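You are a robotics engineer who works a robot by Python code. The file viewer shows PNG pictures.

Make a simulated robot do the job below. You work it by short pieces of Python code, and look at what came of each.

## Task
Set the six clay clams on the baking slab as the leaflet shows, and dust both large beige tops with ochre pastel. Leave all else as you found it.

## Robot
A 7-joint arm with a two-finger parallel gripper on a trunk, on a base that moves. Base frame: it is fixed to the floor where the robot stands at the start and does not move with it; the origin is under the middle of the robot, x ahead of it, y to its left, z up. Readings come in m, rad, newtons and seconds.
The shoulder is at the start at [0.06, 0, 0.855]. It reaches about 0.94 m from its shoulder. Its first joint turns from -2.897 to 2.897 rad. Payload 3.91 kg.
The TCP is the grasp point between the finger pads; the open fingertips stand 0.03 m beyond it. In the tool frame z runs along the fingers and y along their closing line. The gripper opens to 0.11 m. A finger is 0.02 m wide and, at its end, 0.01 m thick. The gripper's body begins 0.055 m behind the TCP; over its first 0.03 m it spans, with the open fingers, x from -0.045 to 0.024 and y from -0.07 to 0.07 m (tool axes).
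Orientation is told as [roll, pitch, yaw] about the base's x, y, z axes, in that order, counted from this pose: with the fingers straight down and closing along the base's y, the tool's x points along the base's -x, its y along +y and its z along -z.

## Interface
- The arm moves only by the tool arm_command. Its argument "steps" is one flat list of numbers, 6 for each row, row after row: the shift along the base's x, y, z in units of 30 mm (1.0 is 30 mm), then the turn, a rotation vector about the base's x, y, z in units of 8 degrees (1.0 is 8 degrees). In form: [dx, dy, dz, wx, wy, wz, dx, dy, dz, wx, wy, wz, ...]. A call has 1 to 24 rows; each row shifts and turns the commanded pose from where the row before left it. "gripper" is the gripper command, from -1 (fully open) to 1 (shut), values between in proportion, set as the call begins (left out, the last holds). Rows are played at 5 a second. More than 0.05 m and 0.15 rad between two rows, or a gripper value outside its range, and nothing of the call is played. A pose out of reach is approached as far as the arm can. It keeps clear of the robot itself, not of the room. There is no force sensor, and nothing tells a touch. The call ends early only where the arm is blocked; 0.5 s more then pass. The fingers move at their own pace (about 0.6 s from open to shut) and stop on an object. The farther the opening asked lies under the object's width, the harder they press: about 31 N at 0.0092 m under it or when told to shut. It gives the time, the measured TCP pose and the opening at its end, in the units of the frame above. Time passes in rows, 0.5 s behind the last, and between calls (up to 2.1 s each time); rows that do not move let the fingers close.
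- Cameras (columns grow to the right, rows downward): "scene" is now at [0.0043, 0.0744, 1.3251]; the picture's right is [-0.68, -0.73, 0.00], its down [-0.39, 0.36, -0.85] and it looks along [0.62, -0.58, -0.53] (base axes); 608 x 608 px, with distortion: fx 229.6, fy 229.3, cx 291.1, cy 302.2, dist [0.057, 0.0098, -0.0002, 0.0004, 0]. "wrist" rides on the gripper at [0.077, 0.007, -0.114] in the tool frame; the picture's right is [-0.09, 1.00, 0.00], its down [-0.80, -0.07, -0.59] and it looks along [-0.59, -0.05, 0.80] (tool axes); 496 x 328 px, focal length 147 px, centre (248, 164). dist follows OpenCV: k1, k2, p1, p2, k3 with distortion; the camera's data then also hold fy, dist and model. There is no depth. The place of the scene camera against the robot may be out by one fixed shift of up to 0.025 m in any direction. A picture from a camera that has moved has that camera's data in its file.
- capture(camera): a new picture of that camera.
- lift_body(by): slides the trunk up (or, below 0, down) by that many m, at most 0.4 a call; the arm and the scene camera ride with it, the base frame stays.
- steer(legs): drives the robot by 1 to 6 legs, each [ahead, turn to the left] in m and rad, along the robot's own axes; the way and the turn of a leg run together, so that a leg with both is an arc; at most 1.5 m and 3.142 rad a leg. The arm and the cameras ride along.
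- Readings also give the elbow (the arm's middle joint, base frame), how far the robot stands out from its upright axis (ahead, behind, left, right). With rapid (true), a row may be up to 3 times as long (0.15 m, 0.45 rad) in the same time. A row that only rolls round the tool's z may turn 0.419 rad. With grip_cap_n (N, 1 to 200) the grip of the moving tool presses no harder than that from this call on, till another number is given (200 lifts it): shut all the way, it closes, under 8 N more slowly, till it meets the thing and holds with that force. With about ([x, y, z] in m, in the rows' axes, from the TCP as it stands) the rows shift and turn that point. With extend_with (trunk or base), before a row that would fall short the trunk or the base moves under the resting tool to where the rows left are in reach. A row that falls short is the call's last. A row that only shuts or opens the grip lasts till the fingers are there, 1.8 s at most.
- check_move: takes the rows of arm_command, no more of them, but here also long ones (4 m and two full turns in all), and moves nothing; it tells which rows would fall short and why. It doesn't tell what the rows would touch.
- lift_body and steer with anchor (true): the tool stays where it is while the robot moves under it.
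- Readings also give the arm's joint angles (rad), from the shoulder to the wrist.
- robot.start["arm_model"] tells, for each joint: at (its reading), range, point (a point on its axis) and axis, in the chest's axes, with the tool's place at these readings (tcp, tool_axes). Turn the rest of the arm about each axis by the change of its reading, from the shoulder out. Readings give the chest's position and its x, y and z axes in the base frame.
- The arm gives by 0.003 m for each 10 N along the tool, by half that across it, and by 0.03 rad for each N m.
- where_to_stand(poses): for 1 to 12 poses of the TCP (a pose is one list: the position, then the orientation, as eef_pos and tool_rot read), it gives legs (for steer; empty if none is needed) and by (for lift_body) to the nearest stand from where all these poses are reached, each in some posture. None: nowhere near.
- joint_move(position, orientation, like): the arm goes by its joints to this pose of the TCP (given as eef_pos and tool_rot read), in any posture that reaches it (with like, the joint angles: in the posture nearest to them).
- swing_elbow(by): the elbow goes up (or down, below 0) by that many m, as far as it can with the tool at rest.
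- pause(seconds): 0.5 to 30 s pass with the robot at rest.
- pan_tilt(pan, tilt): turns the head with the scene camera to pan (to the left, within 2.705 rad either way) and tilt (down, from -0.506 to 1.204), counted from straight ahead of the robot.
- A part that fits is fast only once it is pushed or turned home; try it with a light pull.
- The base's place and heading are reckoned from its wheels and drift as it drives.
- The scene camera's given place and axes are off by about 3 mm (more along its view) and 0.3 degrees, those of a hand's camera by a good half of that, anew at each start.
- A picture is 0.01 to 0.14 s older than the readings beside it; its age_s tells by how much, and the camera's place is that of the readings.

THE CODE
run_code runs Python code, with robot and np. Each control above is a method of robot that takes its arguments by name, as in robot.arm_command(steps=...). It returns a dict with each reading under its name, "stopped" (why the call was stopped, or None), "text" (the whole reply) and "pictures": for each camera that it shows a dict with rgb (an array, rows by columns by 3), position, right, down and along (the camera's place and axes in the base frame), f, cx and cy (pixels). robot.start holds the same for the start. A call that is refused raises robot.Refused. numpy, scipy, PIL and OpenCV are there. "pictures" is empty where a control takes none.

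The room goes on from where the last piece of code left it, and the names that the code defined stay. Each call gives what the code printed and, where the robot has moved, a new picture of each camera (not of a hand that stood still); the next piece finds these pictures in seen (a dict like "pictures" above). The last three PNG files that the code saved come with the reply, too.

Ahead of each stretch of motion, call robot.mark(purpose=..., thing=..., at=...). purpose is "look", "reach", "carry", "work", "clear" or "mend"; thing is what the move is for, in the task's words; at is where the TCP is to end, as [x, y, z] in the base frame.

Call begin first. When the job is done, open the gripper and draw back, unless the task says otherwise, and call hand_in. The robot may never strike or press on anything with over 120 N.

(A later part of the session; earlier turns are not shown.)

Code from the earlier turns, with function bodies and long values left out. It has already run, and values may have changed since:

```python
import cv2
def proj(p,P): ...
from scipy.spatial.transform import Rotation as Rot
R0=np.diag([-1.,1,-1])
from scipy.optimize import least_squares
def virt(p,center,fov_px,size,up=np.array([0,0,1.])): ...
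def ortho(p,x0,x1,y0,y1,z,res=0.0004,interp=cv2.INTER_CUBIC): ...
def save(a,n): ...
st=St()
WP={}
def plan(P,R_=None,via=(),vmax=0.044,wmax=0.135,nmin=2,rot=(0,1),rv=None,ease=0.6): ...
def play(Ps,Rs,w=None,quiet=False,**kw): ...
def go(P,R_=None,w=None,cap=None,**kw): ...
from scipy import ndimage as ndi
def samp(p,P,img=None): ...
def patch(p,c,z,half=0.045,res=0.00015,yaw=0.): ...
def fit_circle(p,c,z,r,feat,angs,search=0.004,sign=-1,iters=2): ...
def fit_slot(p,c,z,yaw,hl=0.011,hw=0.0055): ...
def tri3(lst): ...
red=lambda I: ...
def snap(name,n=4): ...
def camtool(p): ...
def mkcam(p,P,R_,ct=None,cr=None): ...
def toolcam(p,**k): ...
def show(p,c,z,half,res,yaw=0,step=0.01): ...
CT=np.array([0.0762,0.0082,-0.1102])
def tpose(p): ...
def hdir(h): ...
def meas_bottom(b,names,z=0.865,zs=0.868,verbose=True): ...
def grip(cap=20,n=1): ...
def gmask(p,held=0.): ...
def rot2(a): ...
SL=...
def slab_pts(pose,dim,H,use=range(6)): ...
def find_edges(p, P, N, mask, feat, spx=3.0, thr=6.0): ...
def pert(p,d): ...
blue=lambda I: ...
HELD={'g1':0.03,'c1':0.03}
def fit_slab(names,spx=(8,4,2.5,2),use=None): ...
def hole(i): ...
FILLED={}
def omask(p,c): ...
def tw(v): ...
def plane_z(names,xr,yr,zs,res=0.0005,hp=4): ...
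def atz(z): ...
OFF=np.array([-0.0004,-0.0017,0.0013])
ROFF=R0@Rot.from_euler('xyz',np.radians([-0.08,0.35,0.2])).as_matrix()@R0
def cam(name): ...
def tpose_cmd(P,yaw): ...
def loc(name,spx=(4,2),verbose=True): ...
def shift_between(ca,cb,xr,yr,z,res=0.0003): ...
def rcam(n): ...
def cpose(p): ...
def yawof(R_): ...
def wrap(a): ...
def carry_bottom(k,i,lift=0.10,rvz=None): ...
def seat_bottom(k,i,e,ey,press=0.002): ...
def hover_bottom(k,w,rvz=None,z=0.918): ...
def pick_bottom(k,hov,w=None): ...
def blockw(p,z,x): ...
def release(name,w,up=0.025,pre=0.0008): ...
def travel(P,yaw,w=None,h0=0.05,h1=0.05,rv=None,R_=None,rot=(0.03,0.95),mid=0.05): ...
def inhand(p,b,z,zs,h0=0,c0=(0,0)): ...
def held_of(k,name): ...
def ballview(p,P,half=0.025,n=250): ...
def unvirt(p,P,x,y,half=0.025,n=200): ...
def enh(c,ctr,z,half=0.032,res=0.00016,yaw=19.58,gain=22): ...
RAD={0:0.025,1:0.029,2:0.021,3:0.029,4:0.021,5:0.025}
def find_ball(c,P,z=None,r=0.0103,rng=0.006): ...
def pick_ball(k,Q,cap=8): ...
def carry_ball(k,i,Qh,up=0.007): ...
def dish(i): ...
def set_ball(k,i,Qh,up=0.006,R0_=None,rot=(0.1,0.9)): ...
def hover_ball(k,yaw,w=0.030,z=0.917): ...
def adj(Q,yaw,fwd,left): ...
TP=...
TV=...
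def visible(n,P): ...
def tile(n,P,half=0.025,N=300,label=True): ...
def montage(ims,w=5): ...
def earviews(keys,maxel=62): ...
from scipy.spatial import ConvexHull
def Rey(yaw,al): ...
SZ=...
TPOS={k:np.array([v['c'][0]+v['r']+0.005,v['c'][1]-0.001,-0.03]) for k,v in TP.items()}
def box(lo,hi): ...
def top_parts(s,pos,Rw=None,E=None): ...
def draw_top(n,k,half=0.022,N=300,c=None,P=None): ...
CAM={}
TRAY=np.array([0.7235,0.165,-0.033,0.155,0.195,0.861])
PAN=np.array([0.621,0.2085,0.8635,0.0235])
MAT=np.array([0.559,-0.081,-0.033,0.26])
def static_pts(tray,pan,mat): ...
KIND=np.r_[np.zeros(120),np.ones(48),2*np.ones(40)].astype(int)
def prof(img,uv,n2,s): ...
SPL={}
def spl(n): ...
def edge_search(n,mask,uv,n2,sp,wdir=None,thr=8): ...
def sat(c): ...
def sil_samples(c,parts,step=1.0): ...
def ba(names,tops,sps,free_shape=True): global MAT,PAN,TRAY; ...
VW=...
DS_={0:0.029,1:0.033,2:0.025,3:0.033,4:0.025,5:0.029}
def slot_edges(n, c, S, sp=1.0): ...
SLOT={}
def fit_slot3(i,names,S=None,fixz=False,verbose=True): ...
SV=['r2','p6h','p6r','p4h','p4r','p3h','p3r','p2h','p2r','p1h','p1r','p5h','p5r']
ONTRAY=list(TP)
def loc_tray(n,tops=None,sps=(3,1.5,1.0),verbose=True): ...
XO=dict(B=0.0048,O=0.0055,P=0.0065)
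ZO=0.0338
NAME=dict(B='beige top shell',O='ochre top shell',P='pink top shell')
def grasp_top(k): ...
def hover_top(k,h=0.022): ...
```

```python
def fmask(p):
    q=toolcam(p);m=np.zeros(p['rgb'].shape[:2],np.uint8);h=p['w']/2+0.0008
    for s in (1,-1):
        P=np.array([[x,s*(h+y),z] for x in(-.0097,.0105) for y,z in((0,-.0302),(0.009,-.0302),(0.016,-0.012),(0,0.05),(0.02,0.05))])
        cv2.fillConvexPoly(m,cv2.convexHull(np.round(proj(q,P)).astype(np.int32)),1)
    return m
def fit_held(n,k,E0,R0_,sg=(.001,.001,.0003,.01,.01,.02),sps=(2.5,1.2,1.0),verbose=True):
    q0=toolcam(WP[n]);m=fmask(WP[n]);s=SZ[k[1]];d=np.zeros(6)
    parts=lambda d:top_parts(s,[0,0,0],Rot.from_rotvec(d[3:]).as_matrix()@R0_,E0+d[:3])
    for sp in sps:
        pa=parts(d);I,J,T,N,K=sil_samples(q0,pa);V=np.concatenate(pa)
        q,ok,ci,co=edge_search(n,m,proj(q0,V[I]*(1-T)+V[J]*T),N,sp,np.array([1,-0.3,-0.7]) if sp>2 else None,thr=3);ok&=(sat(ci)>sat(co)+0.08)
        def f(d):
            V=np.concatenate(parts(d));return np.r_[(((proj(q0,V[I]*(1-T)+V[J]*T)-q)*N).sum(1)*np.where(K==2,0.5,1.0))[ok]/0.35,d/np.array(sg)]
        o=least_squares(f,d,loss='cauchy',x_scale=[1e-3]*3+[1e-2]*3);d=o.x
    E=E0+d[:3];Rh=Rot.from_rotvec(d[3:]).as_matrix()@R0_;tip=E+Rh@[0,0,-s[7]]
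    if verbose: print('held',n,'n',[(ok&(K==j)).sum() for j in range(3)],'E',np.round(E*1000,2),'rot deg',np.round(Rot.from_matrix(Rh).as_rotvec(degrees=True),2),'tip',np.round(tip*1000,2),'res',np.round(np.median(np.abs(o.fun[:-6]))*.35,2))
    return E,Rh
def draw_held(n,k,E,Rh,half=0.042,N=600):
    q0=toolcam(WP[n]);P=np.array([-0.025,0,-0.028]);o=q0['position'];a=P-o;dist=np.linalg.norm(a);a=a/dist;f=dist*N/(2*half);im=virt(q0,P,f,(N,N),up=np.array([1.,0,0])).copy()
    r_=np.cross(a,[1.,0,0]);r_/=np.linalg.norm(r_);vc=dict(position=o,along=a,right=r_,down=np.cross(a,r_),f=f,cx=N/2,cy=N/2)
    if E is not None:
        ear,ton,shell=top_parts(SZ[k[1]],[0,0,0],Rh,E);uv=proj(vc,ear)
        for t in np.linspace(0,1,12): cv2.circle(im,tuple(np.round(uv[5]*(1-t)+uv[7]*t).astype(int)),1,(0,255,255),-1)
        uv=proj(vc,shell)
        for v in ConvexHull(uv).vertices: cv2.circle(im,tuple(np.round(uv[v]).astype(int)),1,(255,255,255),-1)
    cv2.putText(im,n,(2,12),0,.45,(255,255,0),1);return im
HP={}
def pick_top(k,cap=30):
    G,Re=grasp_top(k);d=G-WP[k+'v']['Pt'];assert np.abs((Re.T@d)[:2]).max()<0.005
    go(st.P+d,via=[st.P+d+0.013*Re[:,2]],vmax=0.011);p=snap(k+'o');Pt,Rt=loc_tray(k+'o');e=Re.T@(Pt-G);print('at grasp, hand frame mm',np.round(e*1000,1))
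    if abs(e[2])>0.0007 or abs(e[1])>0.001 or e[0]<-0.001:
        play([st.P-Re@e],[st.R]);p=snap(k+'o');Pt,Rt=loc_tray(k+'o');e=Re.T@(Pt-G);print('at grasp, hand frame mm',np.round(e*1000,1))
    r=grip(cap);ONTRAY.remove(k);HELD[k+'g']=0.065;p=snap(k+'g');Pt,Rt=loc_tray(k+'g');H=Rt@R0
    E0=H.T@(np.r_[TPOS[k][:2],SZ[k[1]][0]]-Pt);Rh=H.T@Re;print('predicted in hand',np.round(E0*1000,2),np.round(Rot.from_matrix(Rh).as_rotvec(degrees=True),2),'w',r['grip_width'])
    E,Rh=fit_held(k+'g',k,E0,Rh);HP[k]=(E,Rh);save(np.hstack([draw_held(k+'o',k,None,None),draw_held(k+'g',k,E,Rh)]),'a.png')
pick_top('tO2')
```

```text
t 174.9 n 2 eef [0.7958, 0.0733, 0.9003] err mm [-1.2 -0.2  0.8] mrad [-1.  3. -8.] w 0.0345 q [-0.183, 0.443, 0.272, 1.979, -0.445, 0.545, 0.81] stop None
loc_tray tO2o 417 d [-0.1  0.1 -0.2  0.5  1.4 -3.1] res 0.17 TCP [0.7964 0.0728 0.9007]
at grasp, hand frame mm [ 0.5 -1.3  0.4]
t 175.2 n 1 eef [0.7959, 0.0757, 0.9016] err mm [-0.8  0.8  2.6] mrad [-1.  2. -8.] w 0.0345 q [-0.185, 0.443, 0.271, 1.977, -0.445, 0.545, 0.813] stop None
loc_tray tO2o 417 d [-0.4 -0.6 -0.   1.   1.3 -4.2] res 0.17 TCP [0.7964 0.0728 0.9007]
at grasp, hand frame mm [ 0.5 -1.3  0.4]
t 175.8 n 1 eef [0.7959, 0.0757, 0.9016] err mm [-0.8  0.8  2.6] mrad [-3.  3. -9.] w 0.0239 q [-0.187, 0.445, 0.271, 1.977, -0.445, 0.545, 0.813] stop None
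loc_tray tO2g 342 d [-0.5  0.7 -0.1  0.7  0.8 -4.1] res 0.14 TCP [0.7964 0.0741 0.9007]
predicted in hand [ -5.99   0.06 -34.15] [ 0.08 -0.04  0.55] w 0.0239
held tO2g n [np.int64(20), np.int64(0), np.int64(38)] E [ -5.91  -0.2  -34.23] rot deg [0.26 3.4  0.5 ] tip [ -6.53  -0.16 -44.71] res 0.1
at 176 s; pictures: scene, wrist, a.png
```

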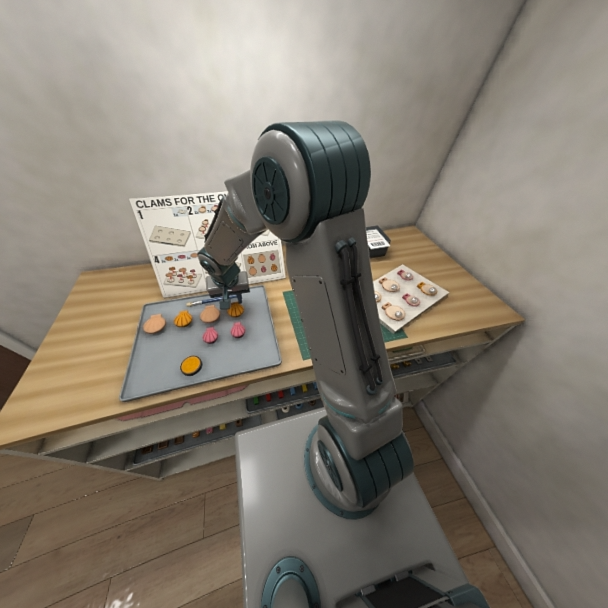

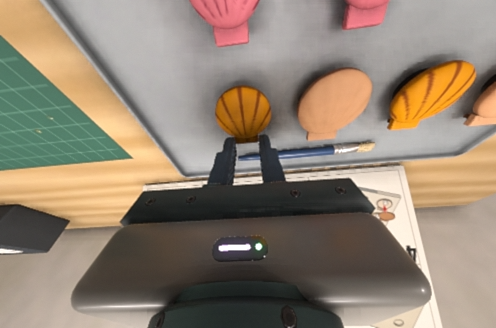

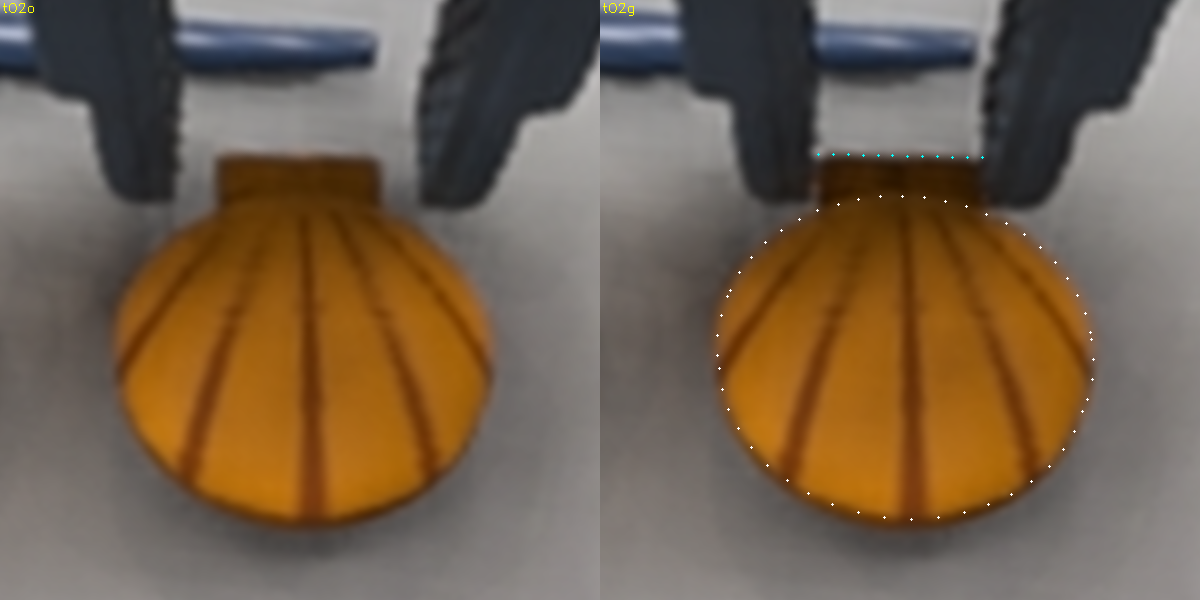

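```python
_snap=snap
def snap(name,n=4):
    SPL.pop(name,None);return _snap(name,n)
SPL.pop('tO2o');Pt,Rt=loc_tray('tO2o',ONTRAY+['tO2']);H=Rt@R0;G,Re=grasp_top('tO2')
E0=H.T@(np.r_[TPOS['tO2'][:2],SZ['O'][0]]-Pt);print(E0*1000,Rot.from_matrix(H.T@Re).as_rotvec(degrees=True));fit_held('tO2o','tO2',E0,H.T@Re)
def fit_held2(n,k,verbose=True):
    # pitch stays as gripped; only the shift and the yaw are fitted
    E,Rh=HP[k];return fit_held(n,k,E,Rh,sg=(.001,.001,.0001,.002,.002,.02),verbose=verbose)
HP['tO2']=(np.array([-0.00599,0,-0.03415]),Rot.from_rotvec([0,0,0.55],degrees=True).as_matrix());HP['tO2']=fit_held2('tO2g','tO2')
def gmask2(p,held):
    return gmask(p,0)
def omask(p,c):
    m=gmask(p,HELD.get(p['name'],0) if HELD.get(p['name'],0)<0.06 else 0)
    if HELD.get(p['name'],0)>=0.06:
        P=np.concatenate(top_parts(SZ[p['name'][1]],[0,0,0],np.eye(3),np.array([-.006,0,-.034])))
        cv2.fillConvexPoly(m,cv2.convexHull(np.round(proj(toolcam(p),P)).astype(np.int32)),1)
    for i,(r_,h) in FILLED.items():
        a=np.linspace(0,6.28,30);c0=hole(i);Rz=rot2(SL['pose'][2])
        pts=np.array([[*(c0+(r_+.001)*np.array([np.cos(t),np.sin(t)])),z] for t in a for z in(0.863,h)]+[[*(c0+Rz@[r_+0.011,s*r_/2]),z] for s in(1,-1) for z in (0.863,min(h,0.88))])
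        if ((pts-c['position'])@c['along']).min()>0.01: cv2.fillConvexPoly(m,cv2.convexHull(np.round(proj(c,pts)).astype(np.int32)),1)
    return cv2.dilate(m,np.ones((3,3),np.uint8))
def top_err(n,k,i):
    Pt,Rt=loc(n);E,Rh=fit_held2(n,k);H=Rt@R0;S=SLOT[i];Rs=Rey(S[3],0)
    Ew=Rs.T@(Pt+H@E-S[:3]);tip=Rs.T@(Pt+H@(E+Rh@[0,0,-SZ[k[1]][7]])-S[:3]);rv=Rot.from_matrix(Rs.T@H@Rh).as_rotvec(degrees=True)
    print('   slot frame: root',np.round(Ew*1000,2),'tip',np.round(tip*1000,2),'rot',np.round(rv,2));return Ew,tip,rv,E,Rh
def carry_top(k,i,gap=0.0035):
    E,Rh=HP[k];S=SLOT[i];H=Rey(S[3],0)@Rey(np.radians(Rot.from_matrix(Rh).as_rotvec(degrees=True)[2]),0).T
    tgt=S[:3]-H@E-OFF-[0.0004,-0.0004,0.0007];Rg=H@R0@ROFF.T
    robot.mark(purpose="carry", thing=NAME[k[1]]+" onto its bottom shell", at=[float(x) for x in tgt])
    go(tgt+[0,0,0.0105+gap],Rg,via=[st.P+[0,0,0.06],st.P+[0,0,0.10],0.5*(st.P+tgt)+[0,0,0.07],tgt+[0,0,0.11],tgt+[0,0,0.07]],rot=(0.1,0.85),vmax=0.042,ease=0.7)
    HELD[k+'h']=0.065;p=snap(k+'h');res=top_err(k+'h',k,i)
    save(np.hstack([draw_held(k+'g',k,*HP[k]),draw_held(k+'h',k,res[3],res[4])]),'a.png');return res
res=carry_top('tO2',5)
```

```text
loc_tray tO2o 411 d [-0.5  0.6 -0.1  1.1  0.6 -4.2] res 0.16 TCP [0.7963 0.074  0.9007]
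[ -5.92004683   0.11751175 -34.17370191] [ 0.05925354 -0.02139893  0.56615587]
held tO2o n [np.int64(32), np.int64(0), np.int64(40)] E [ -5.84   0.14 -34.28] rot deg [0.4  3.34 0.97] tip [ -6.45   0.21 -44.76] res 0.1
held tO2g n [np.int64(20), np.int64(0), np.int64(38)] E [ -5.93  -0.27 -34.16] rot deg [0.02 3.43 0.43] tip [ -6.56  -0.27 -44.64] res 0.11
t 180.0 n 19 eef [0.7142, -0.5451, 0.9234] err mm [-0.1 -0.   2.7] mrad [-6.  3. -7.] w 0.0239 q [0.939, 0.71, 0.169, 1.391, -0.127, 1.049, -1.093] stop None
loc tO2h n 79 res 0.04 TCP [ 0.7147 -0.5465  0.9232] -cmd-OFF [0.8 0.2 1.2] rpy [-8.000e-02 -1.000e-02  1.855e+01]
held tO2h n [np.int64(21), np.int64(0), np.int64(41)] E [-6.880e+00  2.000e-02 -3.271e+01] rot deg [0.02 3.38 0.35] tip [-7.500e+00  2.000e-02 -4.319e+01] res 0.14
   slot frame: root [-0.37  0.8  15.95] tip [-0.99  0.8   5.46] rot [-0.03  3.37 -0.63]
at 180 s; pictures: scene, wrist, a.png
```

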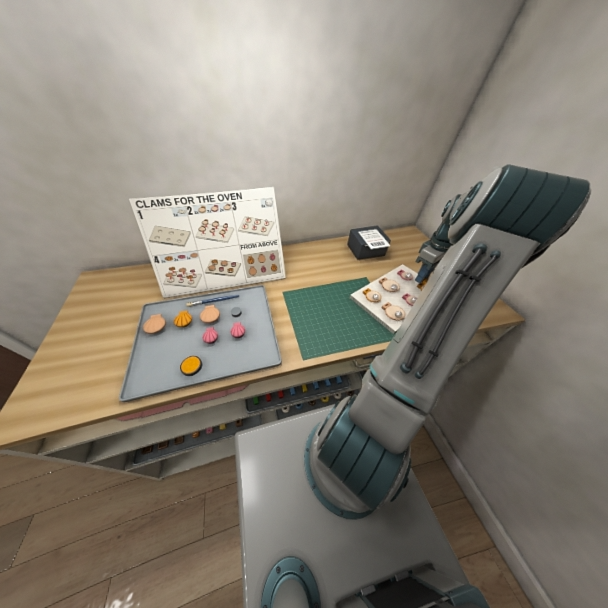

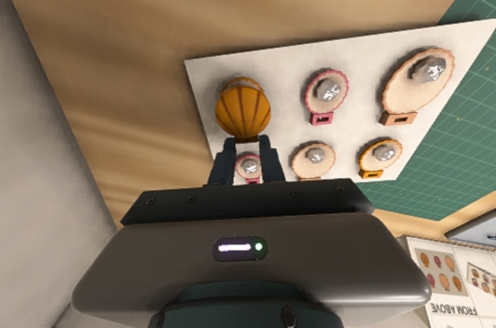

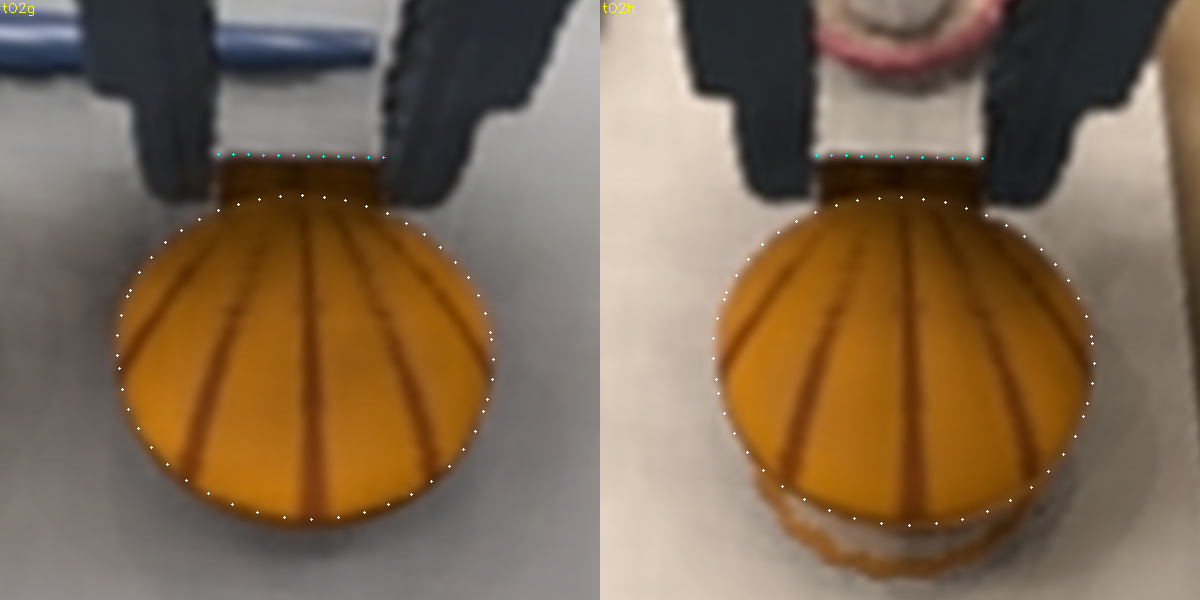

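```python
def slip(n0,n1,k):
    # shift of the ear's back edge and of the shell's face between two in-hand pictures, mm
    out=[];s=SZ[k[1]];r_=s[10]
    def pat(n,x0,x1,y,z,res=0.0002): return ortho(toolcam(WP[n]),x0,x1,-y,y,z,res).astype(np.float32)
    xs=np.arange(0.004,-0.007,-0.00005);es=[]
    for n in(n0,n1):
        F=pat(n,-0.007,0.004,s[3]-0.003,-0.0297,0.00005).sum(-1);g=np.abs(ndi.gaussian_filter1d(F,8,axis=0,order=1))[12:-12];h=g.shape[1]//2
        es.append([xs[12+g[:,:h].mean(1).argmax()],xs[12+g[:,h:].mean(1).argmax()]])
    cx=-0.006+s[8]*np.cos(s[1]);zc=-0.034-s[8]*np.sin(s[1])+0.007
    A=[];w=r_*0.68
    for n in(n0,n1):
        a=np.log(pat(n,cx-w-.002,cx+w,w,zc)[...,:2].sum(-1)+10);A.append(ndi.gaussian_filter(a,1.5)-ndi.gaussian_filter(a,10))
    M=np.eye(2,3,dtype=np.float32)
    try: cc,M=cv2.findTransformECC(A[0],A[1],M,cv2.MOTION_EUCLIDEAN,(3,100,1e-6),None,1)
    except cv2.error: cc=0
    c=np.array([A[0].shape[1]/2,A[0].shape[0]/2,1]);d=M@c-c[:2]
    print('   ear edge mm',np.round(np.array(es)*1000,2).tolist(),'face shift fwd,left mm',np.round(-d[::-1]*0.2,2),'turn',round(float(-np.degrees(np.arcsin(M[1,0]))),2),'cc',round(cc,2))
def top_err(n,k,i):
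    Pt,Rt=loc(n);E,Rh=HP[k];H=Rt@R0;S=SLOT[i];Rs=Rey(S[3],0);slip(k+'g',n,k)
    Ew=Rs.T@(Pt+H@E-S[:3]);tip=Rs.T@(Pt+H@(E+Rh@[0,0,-SZ[k[1]][7]])-S[:3]);rv=Rot.from_matrix(Rs.T@H@Rh).as_rotvec(degrees=True)
    print('   slot frame: root',np.round(Ew*1000,2),'tip',np.round(tip*1000,2),'rot',np.round(rv,2));return Ew,tip,rv,E,Rh
HP['tO2']=(np.array([-0.00597,-0.0001,-0.03415]),Rot.from_rotvec([0,0,0.45],degrees=True).as_matrix())
slip('tO2o','tO2g','tO2')
Ew,tip,rv,_,_=top_err('tO2h','tO2',5)
for i in (3,4,0,1): fit_slot3(i,['tO2h'],SLOT[i],True)
```

```text
ear edge mm [[-1.3, -1.25], [-1.4, -1.25]] face shift fwd,left mm [ 0.03 -0.05] turn 0.06 cc 0.99
loc tO2h n 79 res 0.04 TCP [ 0.7147 -0.5465  0.9232] -cmd-OFF [0.8 0.2 1.2] rpy [-8.000e-02 -1.000e-02  1.855e+01]
   ear edge mm [[-1.4, -1.25], [-1.5, -1.35]] face shift fwd,left mm [-0.2   0.08] turn 0.19 cc 0.94
   slot frame: root [ 0.54  0.67 14.51] tip [0.54 0.65 4.  ] rot [-0.08 -0.01 -0.52]
3 ['tO2h'] rel [33.49 -1.03] z 0.8745 yaw 21.1 size [ 4.3 12.6]
4 ['tO2h'] rel [24.34 -0.39] z 0.8744 yaw 20.3 size [ 4.5 12.6]
0 ['tO2h'] rel [28.87  0.18] z 0.8744 yaw 21.7 size [ 4.6 13.2]
at 180 s; pictures: none, as the robot has not moved
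```

```python
def enter(k,i,tip,rv,depth=0.002,bias=(0,0)):
    Rs=Rey(SLOT[i][3],0);P0=st.P-Rs@[tip[0]-bias[0],tip[1]-bias[1],0];Rg=Rot.from_rotvec([0,0,-rv[2]],degrees=True).as_matrix()@st.R
    robot.mark(purpose="work", thing="fit "+NAME[k[1]]+" into its slot", at=[float(x) for x in P0-[0,0,tip[2]+0.0105]])
    play([P0-[0,0,0.3*tip[2]],P0-[0,0,0.8*tip[2]],P0-[0,0,tip[2]+depth]],[Rg]*3)
    HELD[k+'e']=0.065;p=snap(k+'e');res=top_err(k+'e',k,i)
    save(np.hstack([draw_held(k+'h',k,None,None,half=0.046),draw_held(k+'e',k,None,None,half=0.046)]),'a.png');return res
Ew,tip,rv,_,_=enter('tO2',5,tip,rv,bias=(0.0002,0))
```

```text
t 181.1 n 3 eef [0.7146, -0.5458, 0.9159] err mm [0.4 0.  1.2] mrad [-4.  3. -7.] w 0.0239 q [0.941, 0.721, 0.169, 1.393, -0.129, 1.038, -1.101] stop None
loc tO2e n 76 res 0.06 TCP [ 0.7145 -0.5479  0.9167] -cmd-OFF [ 0.7 -0.4  0.7] rpy [-0.08 -0.05 19.04]
   ear edge mm [[-1.4, -1.25], [-1.5, -1.3]] face shift fwd,left mm [-0.06  0.08] turn 0.2 cc 0.95
   slot frame: root [-0.06 -0.62  8.04] tip [-0.05 -0.63 -2.46] rot [-0.08 -0.05 -0.03]
at 181 s; pictures: scene, wrist, a.png
```

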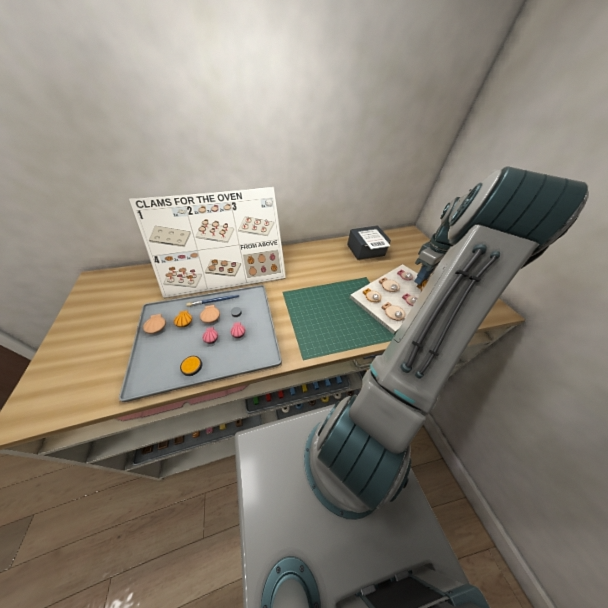

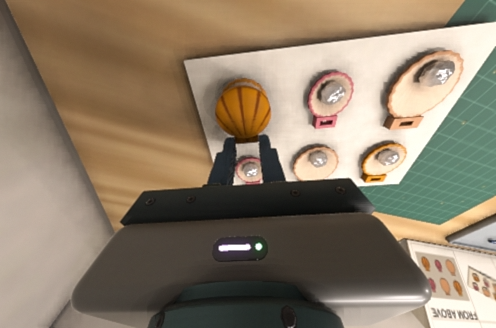

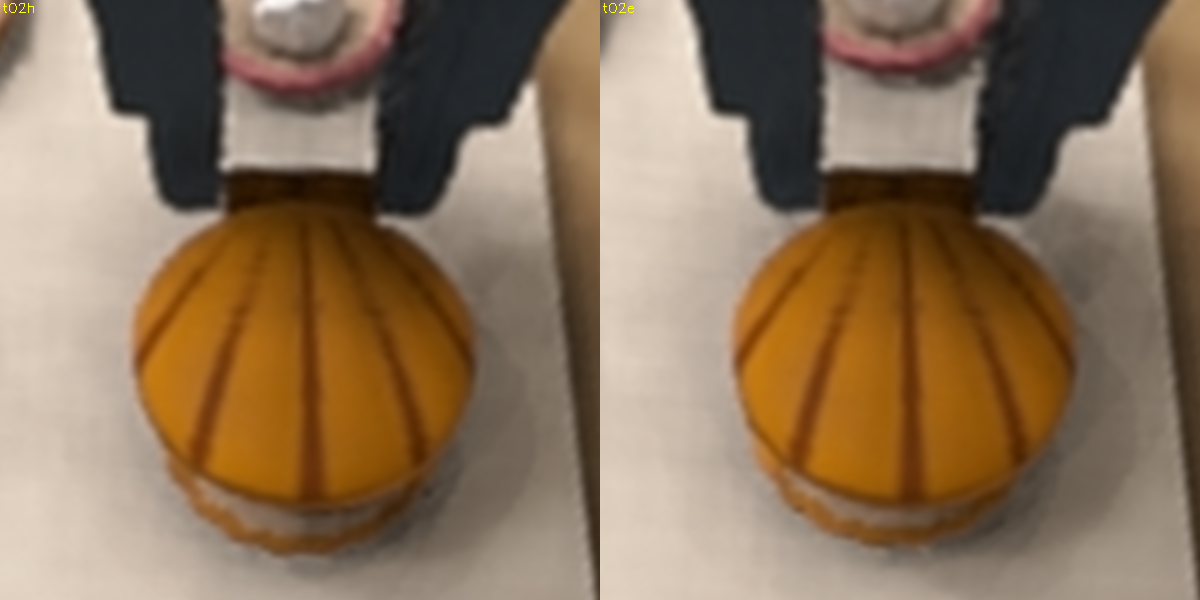

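```python
def front_rim(n,i):
    # where the bottom's front rim shows, relative to its hollow, if it lies at its rest height
    c=WP[n]['cam2'];a=np.radians(19.58+180+np.linspace(-28,28,21));rr=RAD[i]+np.linspace(-.004,.006,101)
    P=np.stack([hole(i)[0]+np.outer(np.cos(a),rr),hole(i)[1]+np.outer(np.sin(a),rr),np.full((21,101),0.871)],-1);I=samp(c,P).mean(0)
    F=(I[:,0]-I[:,2])/(I[:,0]+10);g=ndi.gaussian_filter1d(F,3,order=1);return round((rr[g.argmin()]-RAD[i])*1000,2)
print([front_rim(n,5) for n in('p5r','tO2h','tO2e')])
Rs=Rey(SLOT[5][3],0);P0=st.P+Rs@[0.0001,0.0004,0]
play([P0-[0,0,0.004],P0-[0,0,0.008],P0-[0,0,0.0125]],[st.R]*3)
HELD['tO2p']=0.065;p=snap('tO2p');res=top_err('tO2p','tO2',5);print(front_rim('tO2p',5))
save(np.hstack([draw_held(n,'tO2',None,None,half=0.046) for n in('tO2e','tO2p')]),'a.png')
```

```text
[np.float64(0.5), np.float64(-0.1), np.float64(-0.2)]
t 181.8 n 3 eef [0.7131, -0.5462, 0.9089] err mm [-1.1 -0.8  6.7] mrad [-8.  7. -8.] w 0.0239 q [0.937, 0.728, 0.166, 1.4, -0.133, 1.019, -1.098] stop None
loc tO2p n 64 res 0.08 TCP [ 0.7142 -0.548   0.9094] -cmd-OFF [ 0.4 -0.9  5.9] rpy [-0.15  0.06 19.07]
   ear edge mm [[-1.4, -1.25], [-1.45, -1.3]] face shift fwd,left mm [0.49 0.08] turn 0.25 cc 0.97
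   slot frame: root [-0.48 -0.62  0.75] tip [-0.49 -0.65 -9.75] rot [-0.15  0.06 -0.  ]
-0.2
at 182 s; pictures: scene, wrist, a.png
```

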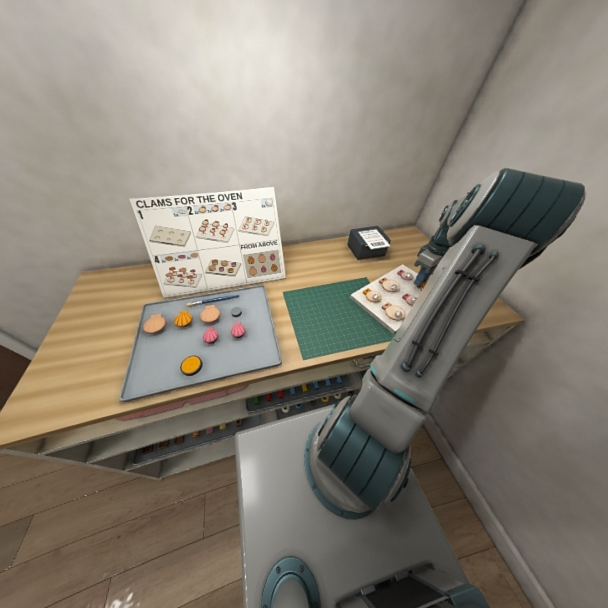

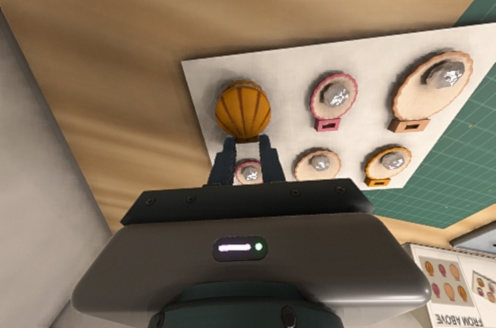

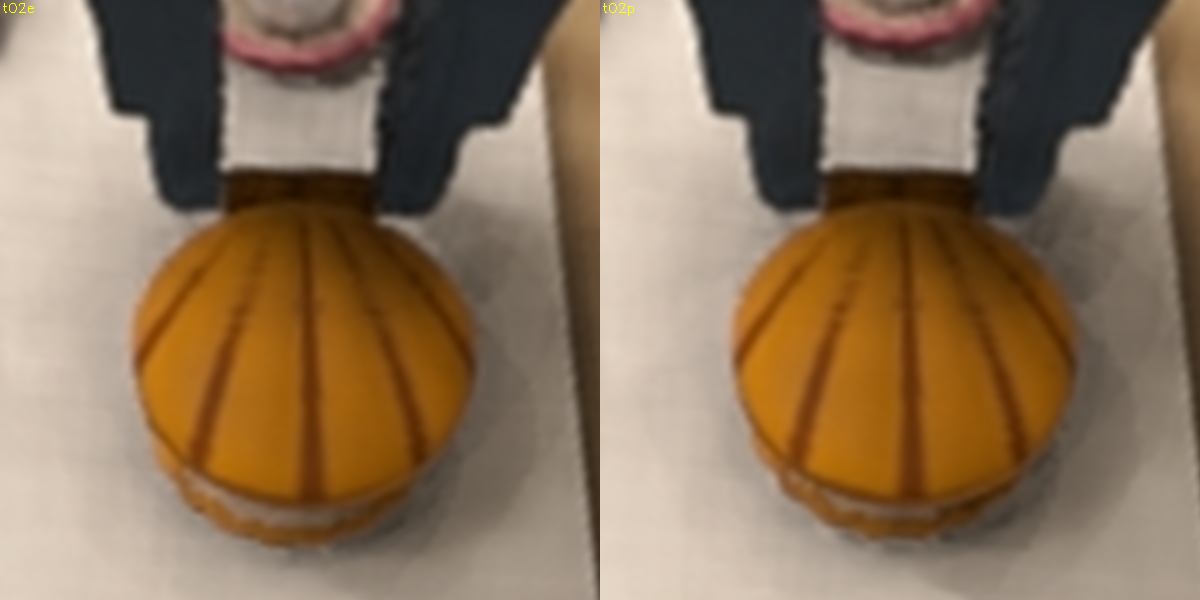

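```python
Pp=st.P.copy()
play([Pp+[0,0,0.005],Pp+[0,0,0.0082]],[st.R]*2)
HELD['tO2u']=0.065;p=snap('tO2u');res=top_err('tO2u','tO2',5);print(front_rim('tO2u',5))
def gapprof(n,k):
    q=toolcam(WP[n]);r_=SZ[k[1]][10];x0=-0.006-2*r_-0.004;a=np.radians(180+np.linspace(-14,14,15));rr=r_+np.linspace(-.010,.005,301)
    P=np.stack([x0+r_+np.outer(np.cos(a),rr),np.outer(np.sin(a),rr),np.full((15,301),-0.037)],-1);return samp(q,P).mean(0)
im=np.zeros((500,900,3),np.uint8)
for n,col in (('tO2e',(255,255,255)),('tO2p',(255,0,0)),('tO2u',(0,255,0))):
    F=gapprof(n,'tO2')
    for ch in(0,2): cv2.polylines(im,[np.c_[np.arange(301)*3,500-F[:,ch]*2].astype(np.int32)],False,col,1)
save(im,'b.png')
save(np.hstack([draw_held(n,'tO2',None,None,half=0.046) for n in('tO2p','tO2u')]),'a.png')
```

```text
t 182.5 n 2 eef [0.7135, -0.5461, 0.9114] err mm [-0.7 -0.7  1. ] mrad [-4.  3. -8.] w 0.0239 q [0.941, 0.724, 0.169, 1.398, -0.129, 1.03, -1.101] stop None
loc tO2u n 71 res 0.08 TCP [ 0.7139 -0.5479  0.9128] -cmd-OFF [ 0.2 -0.8  1.1] rpy [-0.11 -0.04 19.04]
   ear edge mm [[-1.4, -1.25], [-1.45, -1.3]] face shift fwd,left mm [0.44 0.07] turn 0.17 cc 0.96
   slot frame: root [-0.59 -0.44  4.06] tip [-0.59 -0.46 -6.44] rot [-0.11 -0.04 -0.04]
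-0.1
at 183 s; pictures: scene, wrist, b.png, a.png
```

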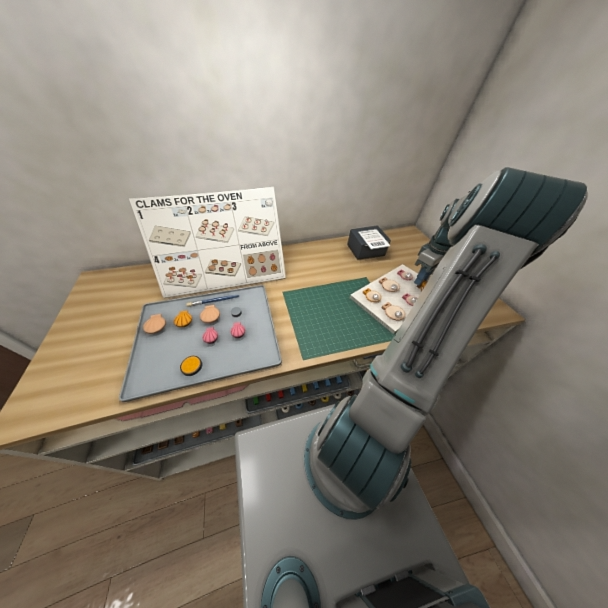

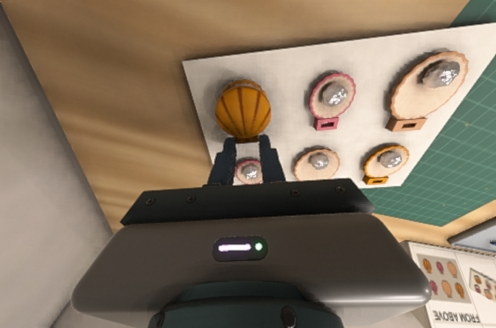

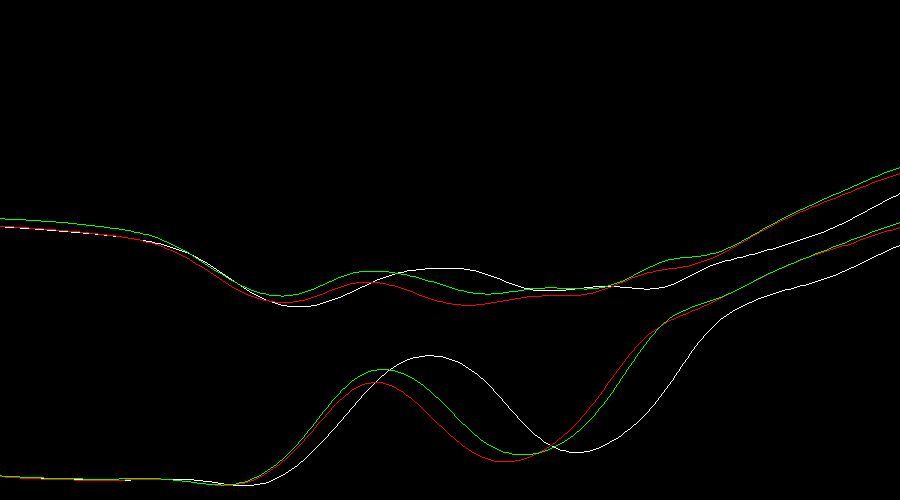

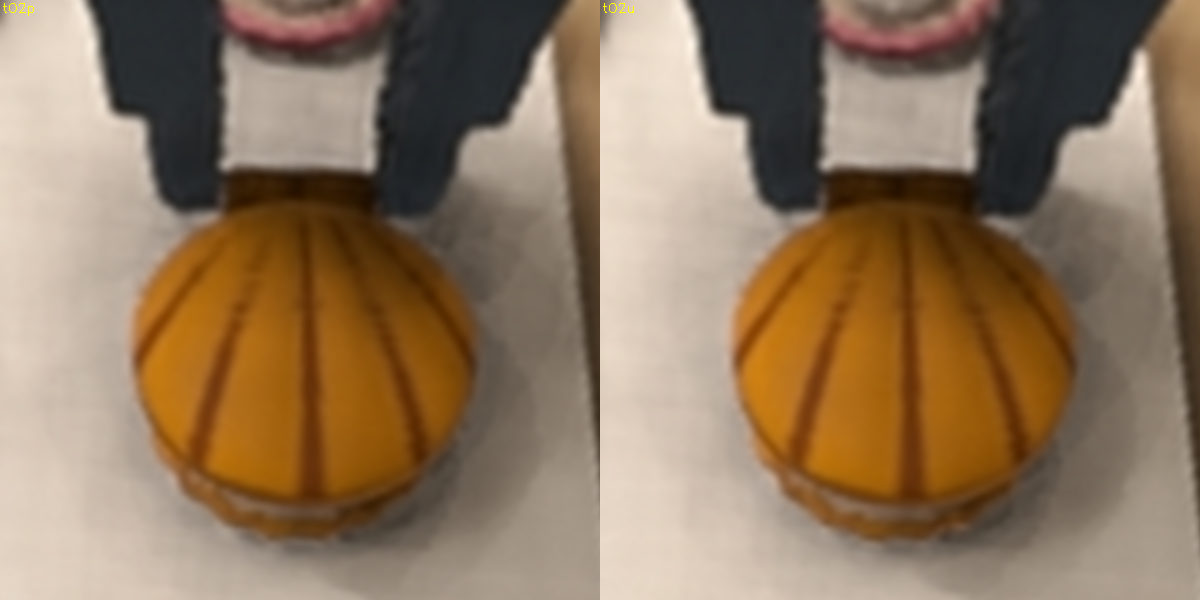

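```python
robot.mark(purpose="work", thing="press ochre top shell home", at=[float(x) for x in Pp+[0,0,0.005]])
Pc=Pp+[0,0,0.0050]+Rs@[0.0004,0.0005,0]
play([Pc],[st.R])
play([Pc,Pc,Pc+[0,0,0.0017]],[st.R]*3,w=0.031)
HELD['tO2f']=0.065;p=snap('tO2f');res=top_err('tO2f','tO2',5);print(front_rim('tO2f',5))
grip(30)
HELD['tO2g2']=0.065;p=snap('tO2g2');res=top_err('tO2g2','tO2',5);print(front_rim('tO2g2',5))
save(np.hstack([draw_held(n,'tO2',None,None,half=0.046) for n in('tO2f','tO2g2')]),'a.png')
```

```text
t 183.0 n 1 eef [0.713, -0.5452, 0.9091] err mm [-1.4 -0.4  1.9] mrad [-4.  5. -8.] w 0.0239 q [0.939, 0.726, 0.168, 1.401, -0.131, 1.023, -1.1] stop None
t 184.3 n 3 eef [0.7146, -0.5455, 0.9097] err mm [ 0.2 -0.7  0.8] mrad [-4.  5. -8.] w 0.0307 q [0.939, 0.726, 0.168, 1.398, -0.131, 1.026, -1.1] stop None
loc tO2f n 67 res 0.03 TCP [ 0.7144 -0.5478  0.9114] -cmd-OFF [ 0.4 -1.3  1.2] rpy [-0.15  0.03 19.05]
   ear edge mm [[-1.4, -1.25], [-2.0, -1.8]] face shift fwd,left mm [-0.69  0.68] turn 0.62 cc 0.95
   slot frame: root [-0.21 -0.54  2.68] tip [-0.22 -0.57 -7.83] rot [-0.15  0.03 -0.02]
-0.2
t 184.9 n 1 eef [0.7146, -0.5456, 0.9099] err mm [ 0.2 -0.8  1. ] mrad [-4.  5. -8.] w 0.0239 q [0.939, 0.726, 0.168, 1.398, -0.131, 1.026, -1.101] stop None
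loc tO2g2 n 65 res 0.01 TCP [ 0.7144 -0.548   0.9116] -cmd-OFF [ 0.4 -1.5  1.4] rpy [-0.16  0.04 19.06]
   ear edge mm [[-1.4, -1.25], [-2.45, -2.35]] face shift fwd,left mm [-0.77  0.78] turn -0.72 cc 0.95
   slot frame: root [-0.23 -0.67  2.91] tip [-0.24 -0.7  -7.59] rot [-0.16  0.04 -0.01]
-0.3
at 185 s; pictures: scene, wrist, a.png
```

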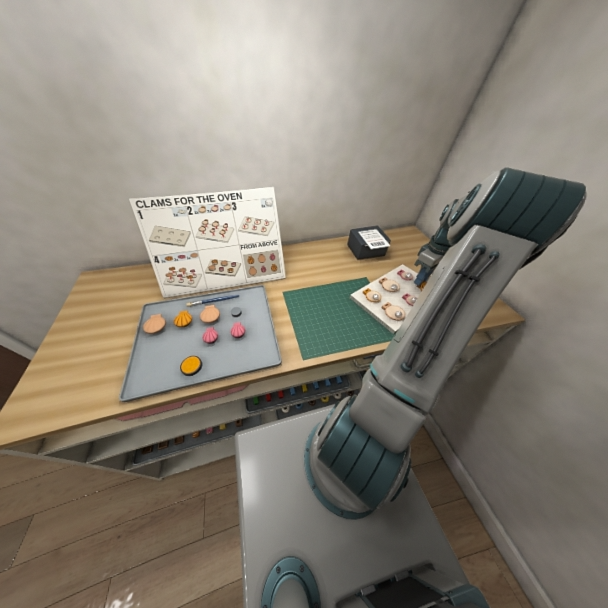

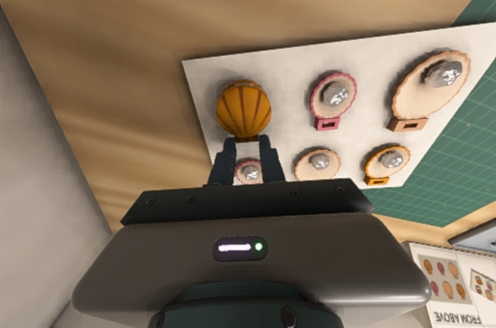

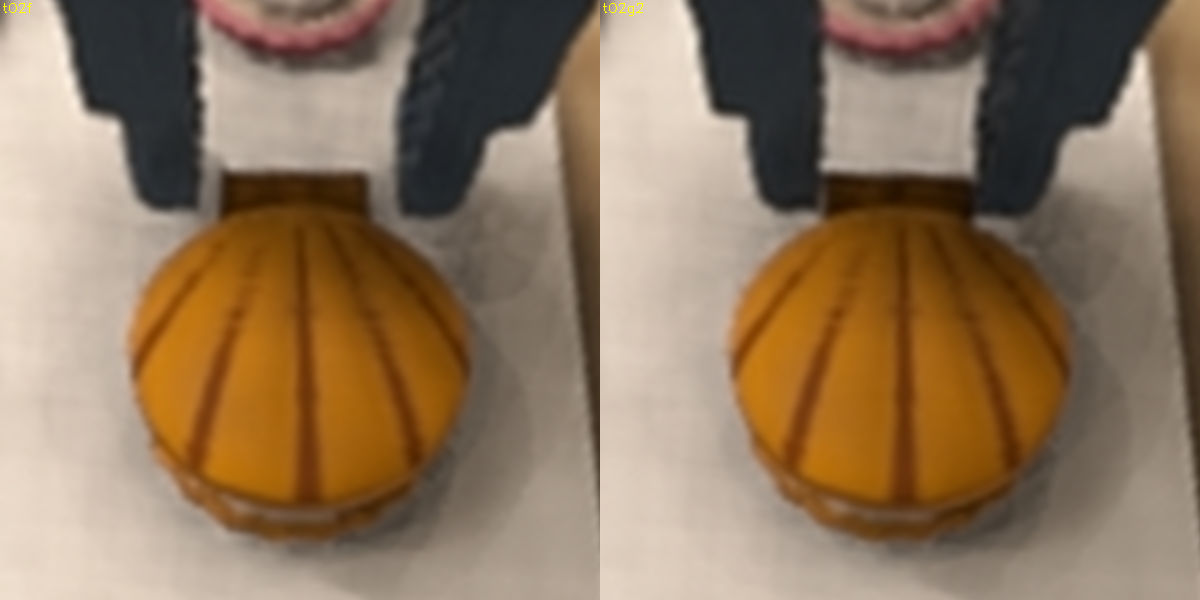

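```python
Pc2=st.P.copy()
play([Pc2-[0,0,0.003],Pc2-[0,0,0.0065],Pc2-[0,0,0.009]],[st.R]*3)
HELD['tO2p2']=0.065;p=snap('tO2p2');res=top_err('tO2p2','tO2',5);print(front_rim('tO2p2',5))
play([Pc2-[0,0,0.002],Pc2+[0,0,0.003]],[st.R]*2)
HELD['tO2u2']=0.065;p=snap('tO2u2');res=top_err('tO2u2','tO2',5);print(front_rim('tO2u2',5))
im=np.zeros((500,900,3),np.uint8)
for n,col in (('tO2g2',(255,255,255)),('tO2p2',(255,0,0)),('tO2u2',(0,255,0))):
    F=gapprof(n,'tO2')
    for ch in(0,2): cv2.polylines(im,[np.c_[np.arange(301)*3,500-F[:,ch]*2].astype(np.int32)],False,col,1)
save(im,'b.png')
save(np.hstack([draw_held(n,'tO2',None,None,half=0.046) for n in('tO2p2','tO2u2')]),'a.png')
```

```text
t 185.8 n 3 eef [0.7146, -0.5453, 0.9094] err mm [ 0.2 -0.5  9.5] mrad [-14.   2.  -6.] w 0.0239 q [0.935, 0.726, 0.166, 1.401, -0.133, 1.016, -1.098] stop None
loc tO2p2 n 62 res 0.06 TCP [ 0.7145 -0.5482  0.9105] -cmd-OFF [ 0.6 -1.7  9.3] rpy [-0.34  0.02 19.06]
   ear edge mm [[-1.4, -1.25], [-2.35, -2.3]] face shift fwd,left mm [-0.4   0.63] turn -0.68 cc 0.95
   slot frame: root [-0.17 -1.06  1.78] tip [-0.17 -1.12 -8.73] rot [-0.34  0.02 -0.01]
-0.2
t 186.6 n 2 eef [0.7162, -0.5437, 0.9133] err mm [1.8 1.1 1.4] mrad [-6.  4. -8.] w 0.0239 q [0.937, 0.723, 0.168, 1.396, -0.129, 1.031, -1.1] stop None
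loc tO2u2 n 74 res 0.02 TCP [ 0.7148 -0.5471  0.9139] -cmd-OFF [ 0.8 -0.6  0.7] rpy [-0.08 -0.02 19.06]
   ear edge mm [[-1.4, -1.25], [-2.4, -2.35]] face shift fwd,left mm [-0.44  0.63] turn -0.68 cc 0.94
   slot frame: root [0.45 0.07 5.21] tip [ 0.46  0.06 -5.3 ] rot [-0.08 -0.02 -0.01]
-0.4
at 187 s; pictures: scene, wrist, b.png, a.png
```

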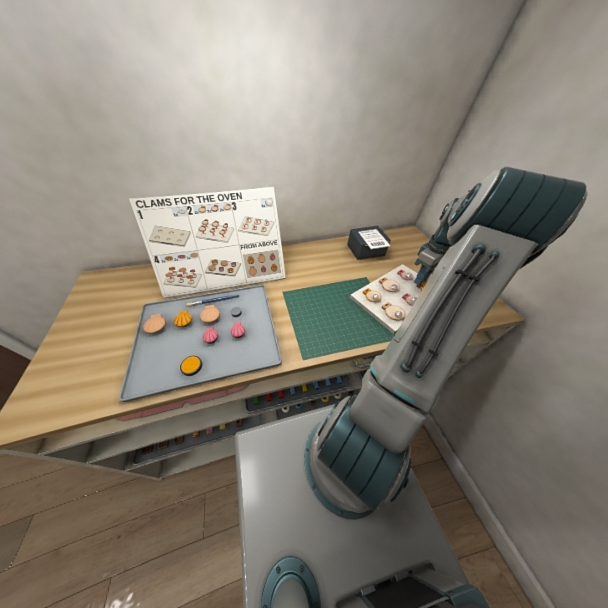

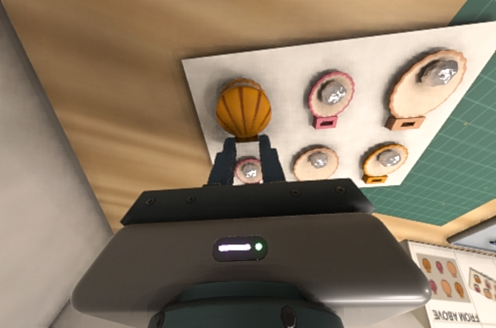

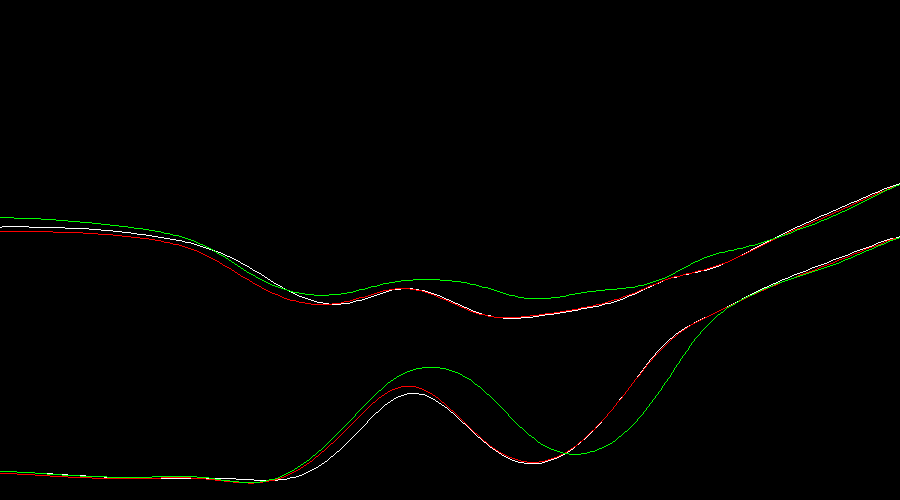

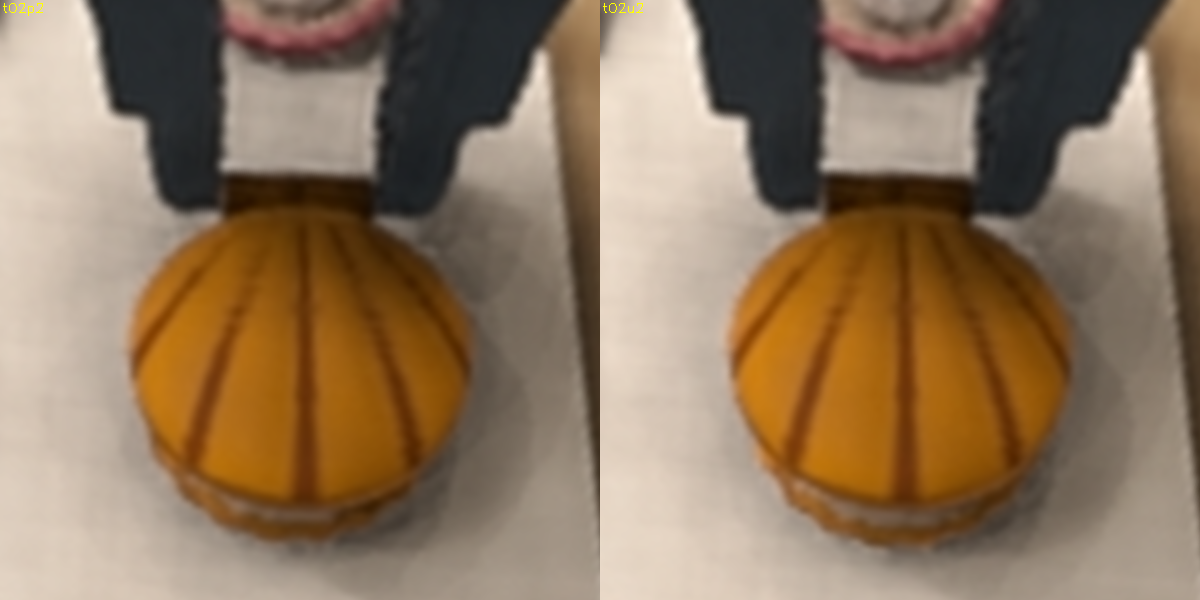

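```python
Pn=Pc2-Rs@[0.0003,0,0]
play([Pn,Pn-[0,0,0.0045],Pn-[0,0,0.0012]],[st.R]*3)
release('ochre top shell',0.032,pre=0.0);FILLED[5]=(0.025,0.897)
p=snap('tO2r');loc('tO2r')
ZO=0.0345
hover_top('tP2')
```

```text
t 187.3 n 3 eef [0.7137, -0.5449, 0.9114] err mm [-0.4  0.   3.7] mrad [-8.  4. -8.] w 0.0239 q [0.937, 0.724, 0.166, 1.403, -0.129, 1.023, -1.1] stop None
loc tO2r n 82 res 0.04 TCP [ 0.7141 -0.5472  0.9361] -cmd-OFF [ 0.5 -0.6  2.1] rpy [-1.200e-01  1.000e-02  1.906e+01]
t 192.7 n 16 eef [0.7001, 0.0808, 0.9236] err mm [-2.   1.3  3.2] mrad [ 4.  3. -4.] w 0.031 q [-0.037, 0.232, 0.557, 2.285, -0.742, 0.473, 1.241] stop None
loc_tray tP2v 297 d [-1.8  0.1 -0.   1.8 -2.8 -1.7] res 0.11 TCP [0.6996 0.0796 0.9224]
hand frame offset to grasp mm [  1.8  -1.7 -23.4] rot mrad [ 1.8 -3.8 -6.5]
at 193 s; pictures: scene, wrist, a.png
```

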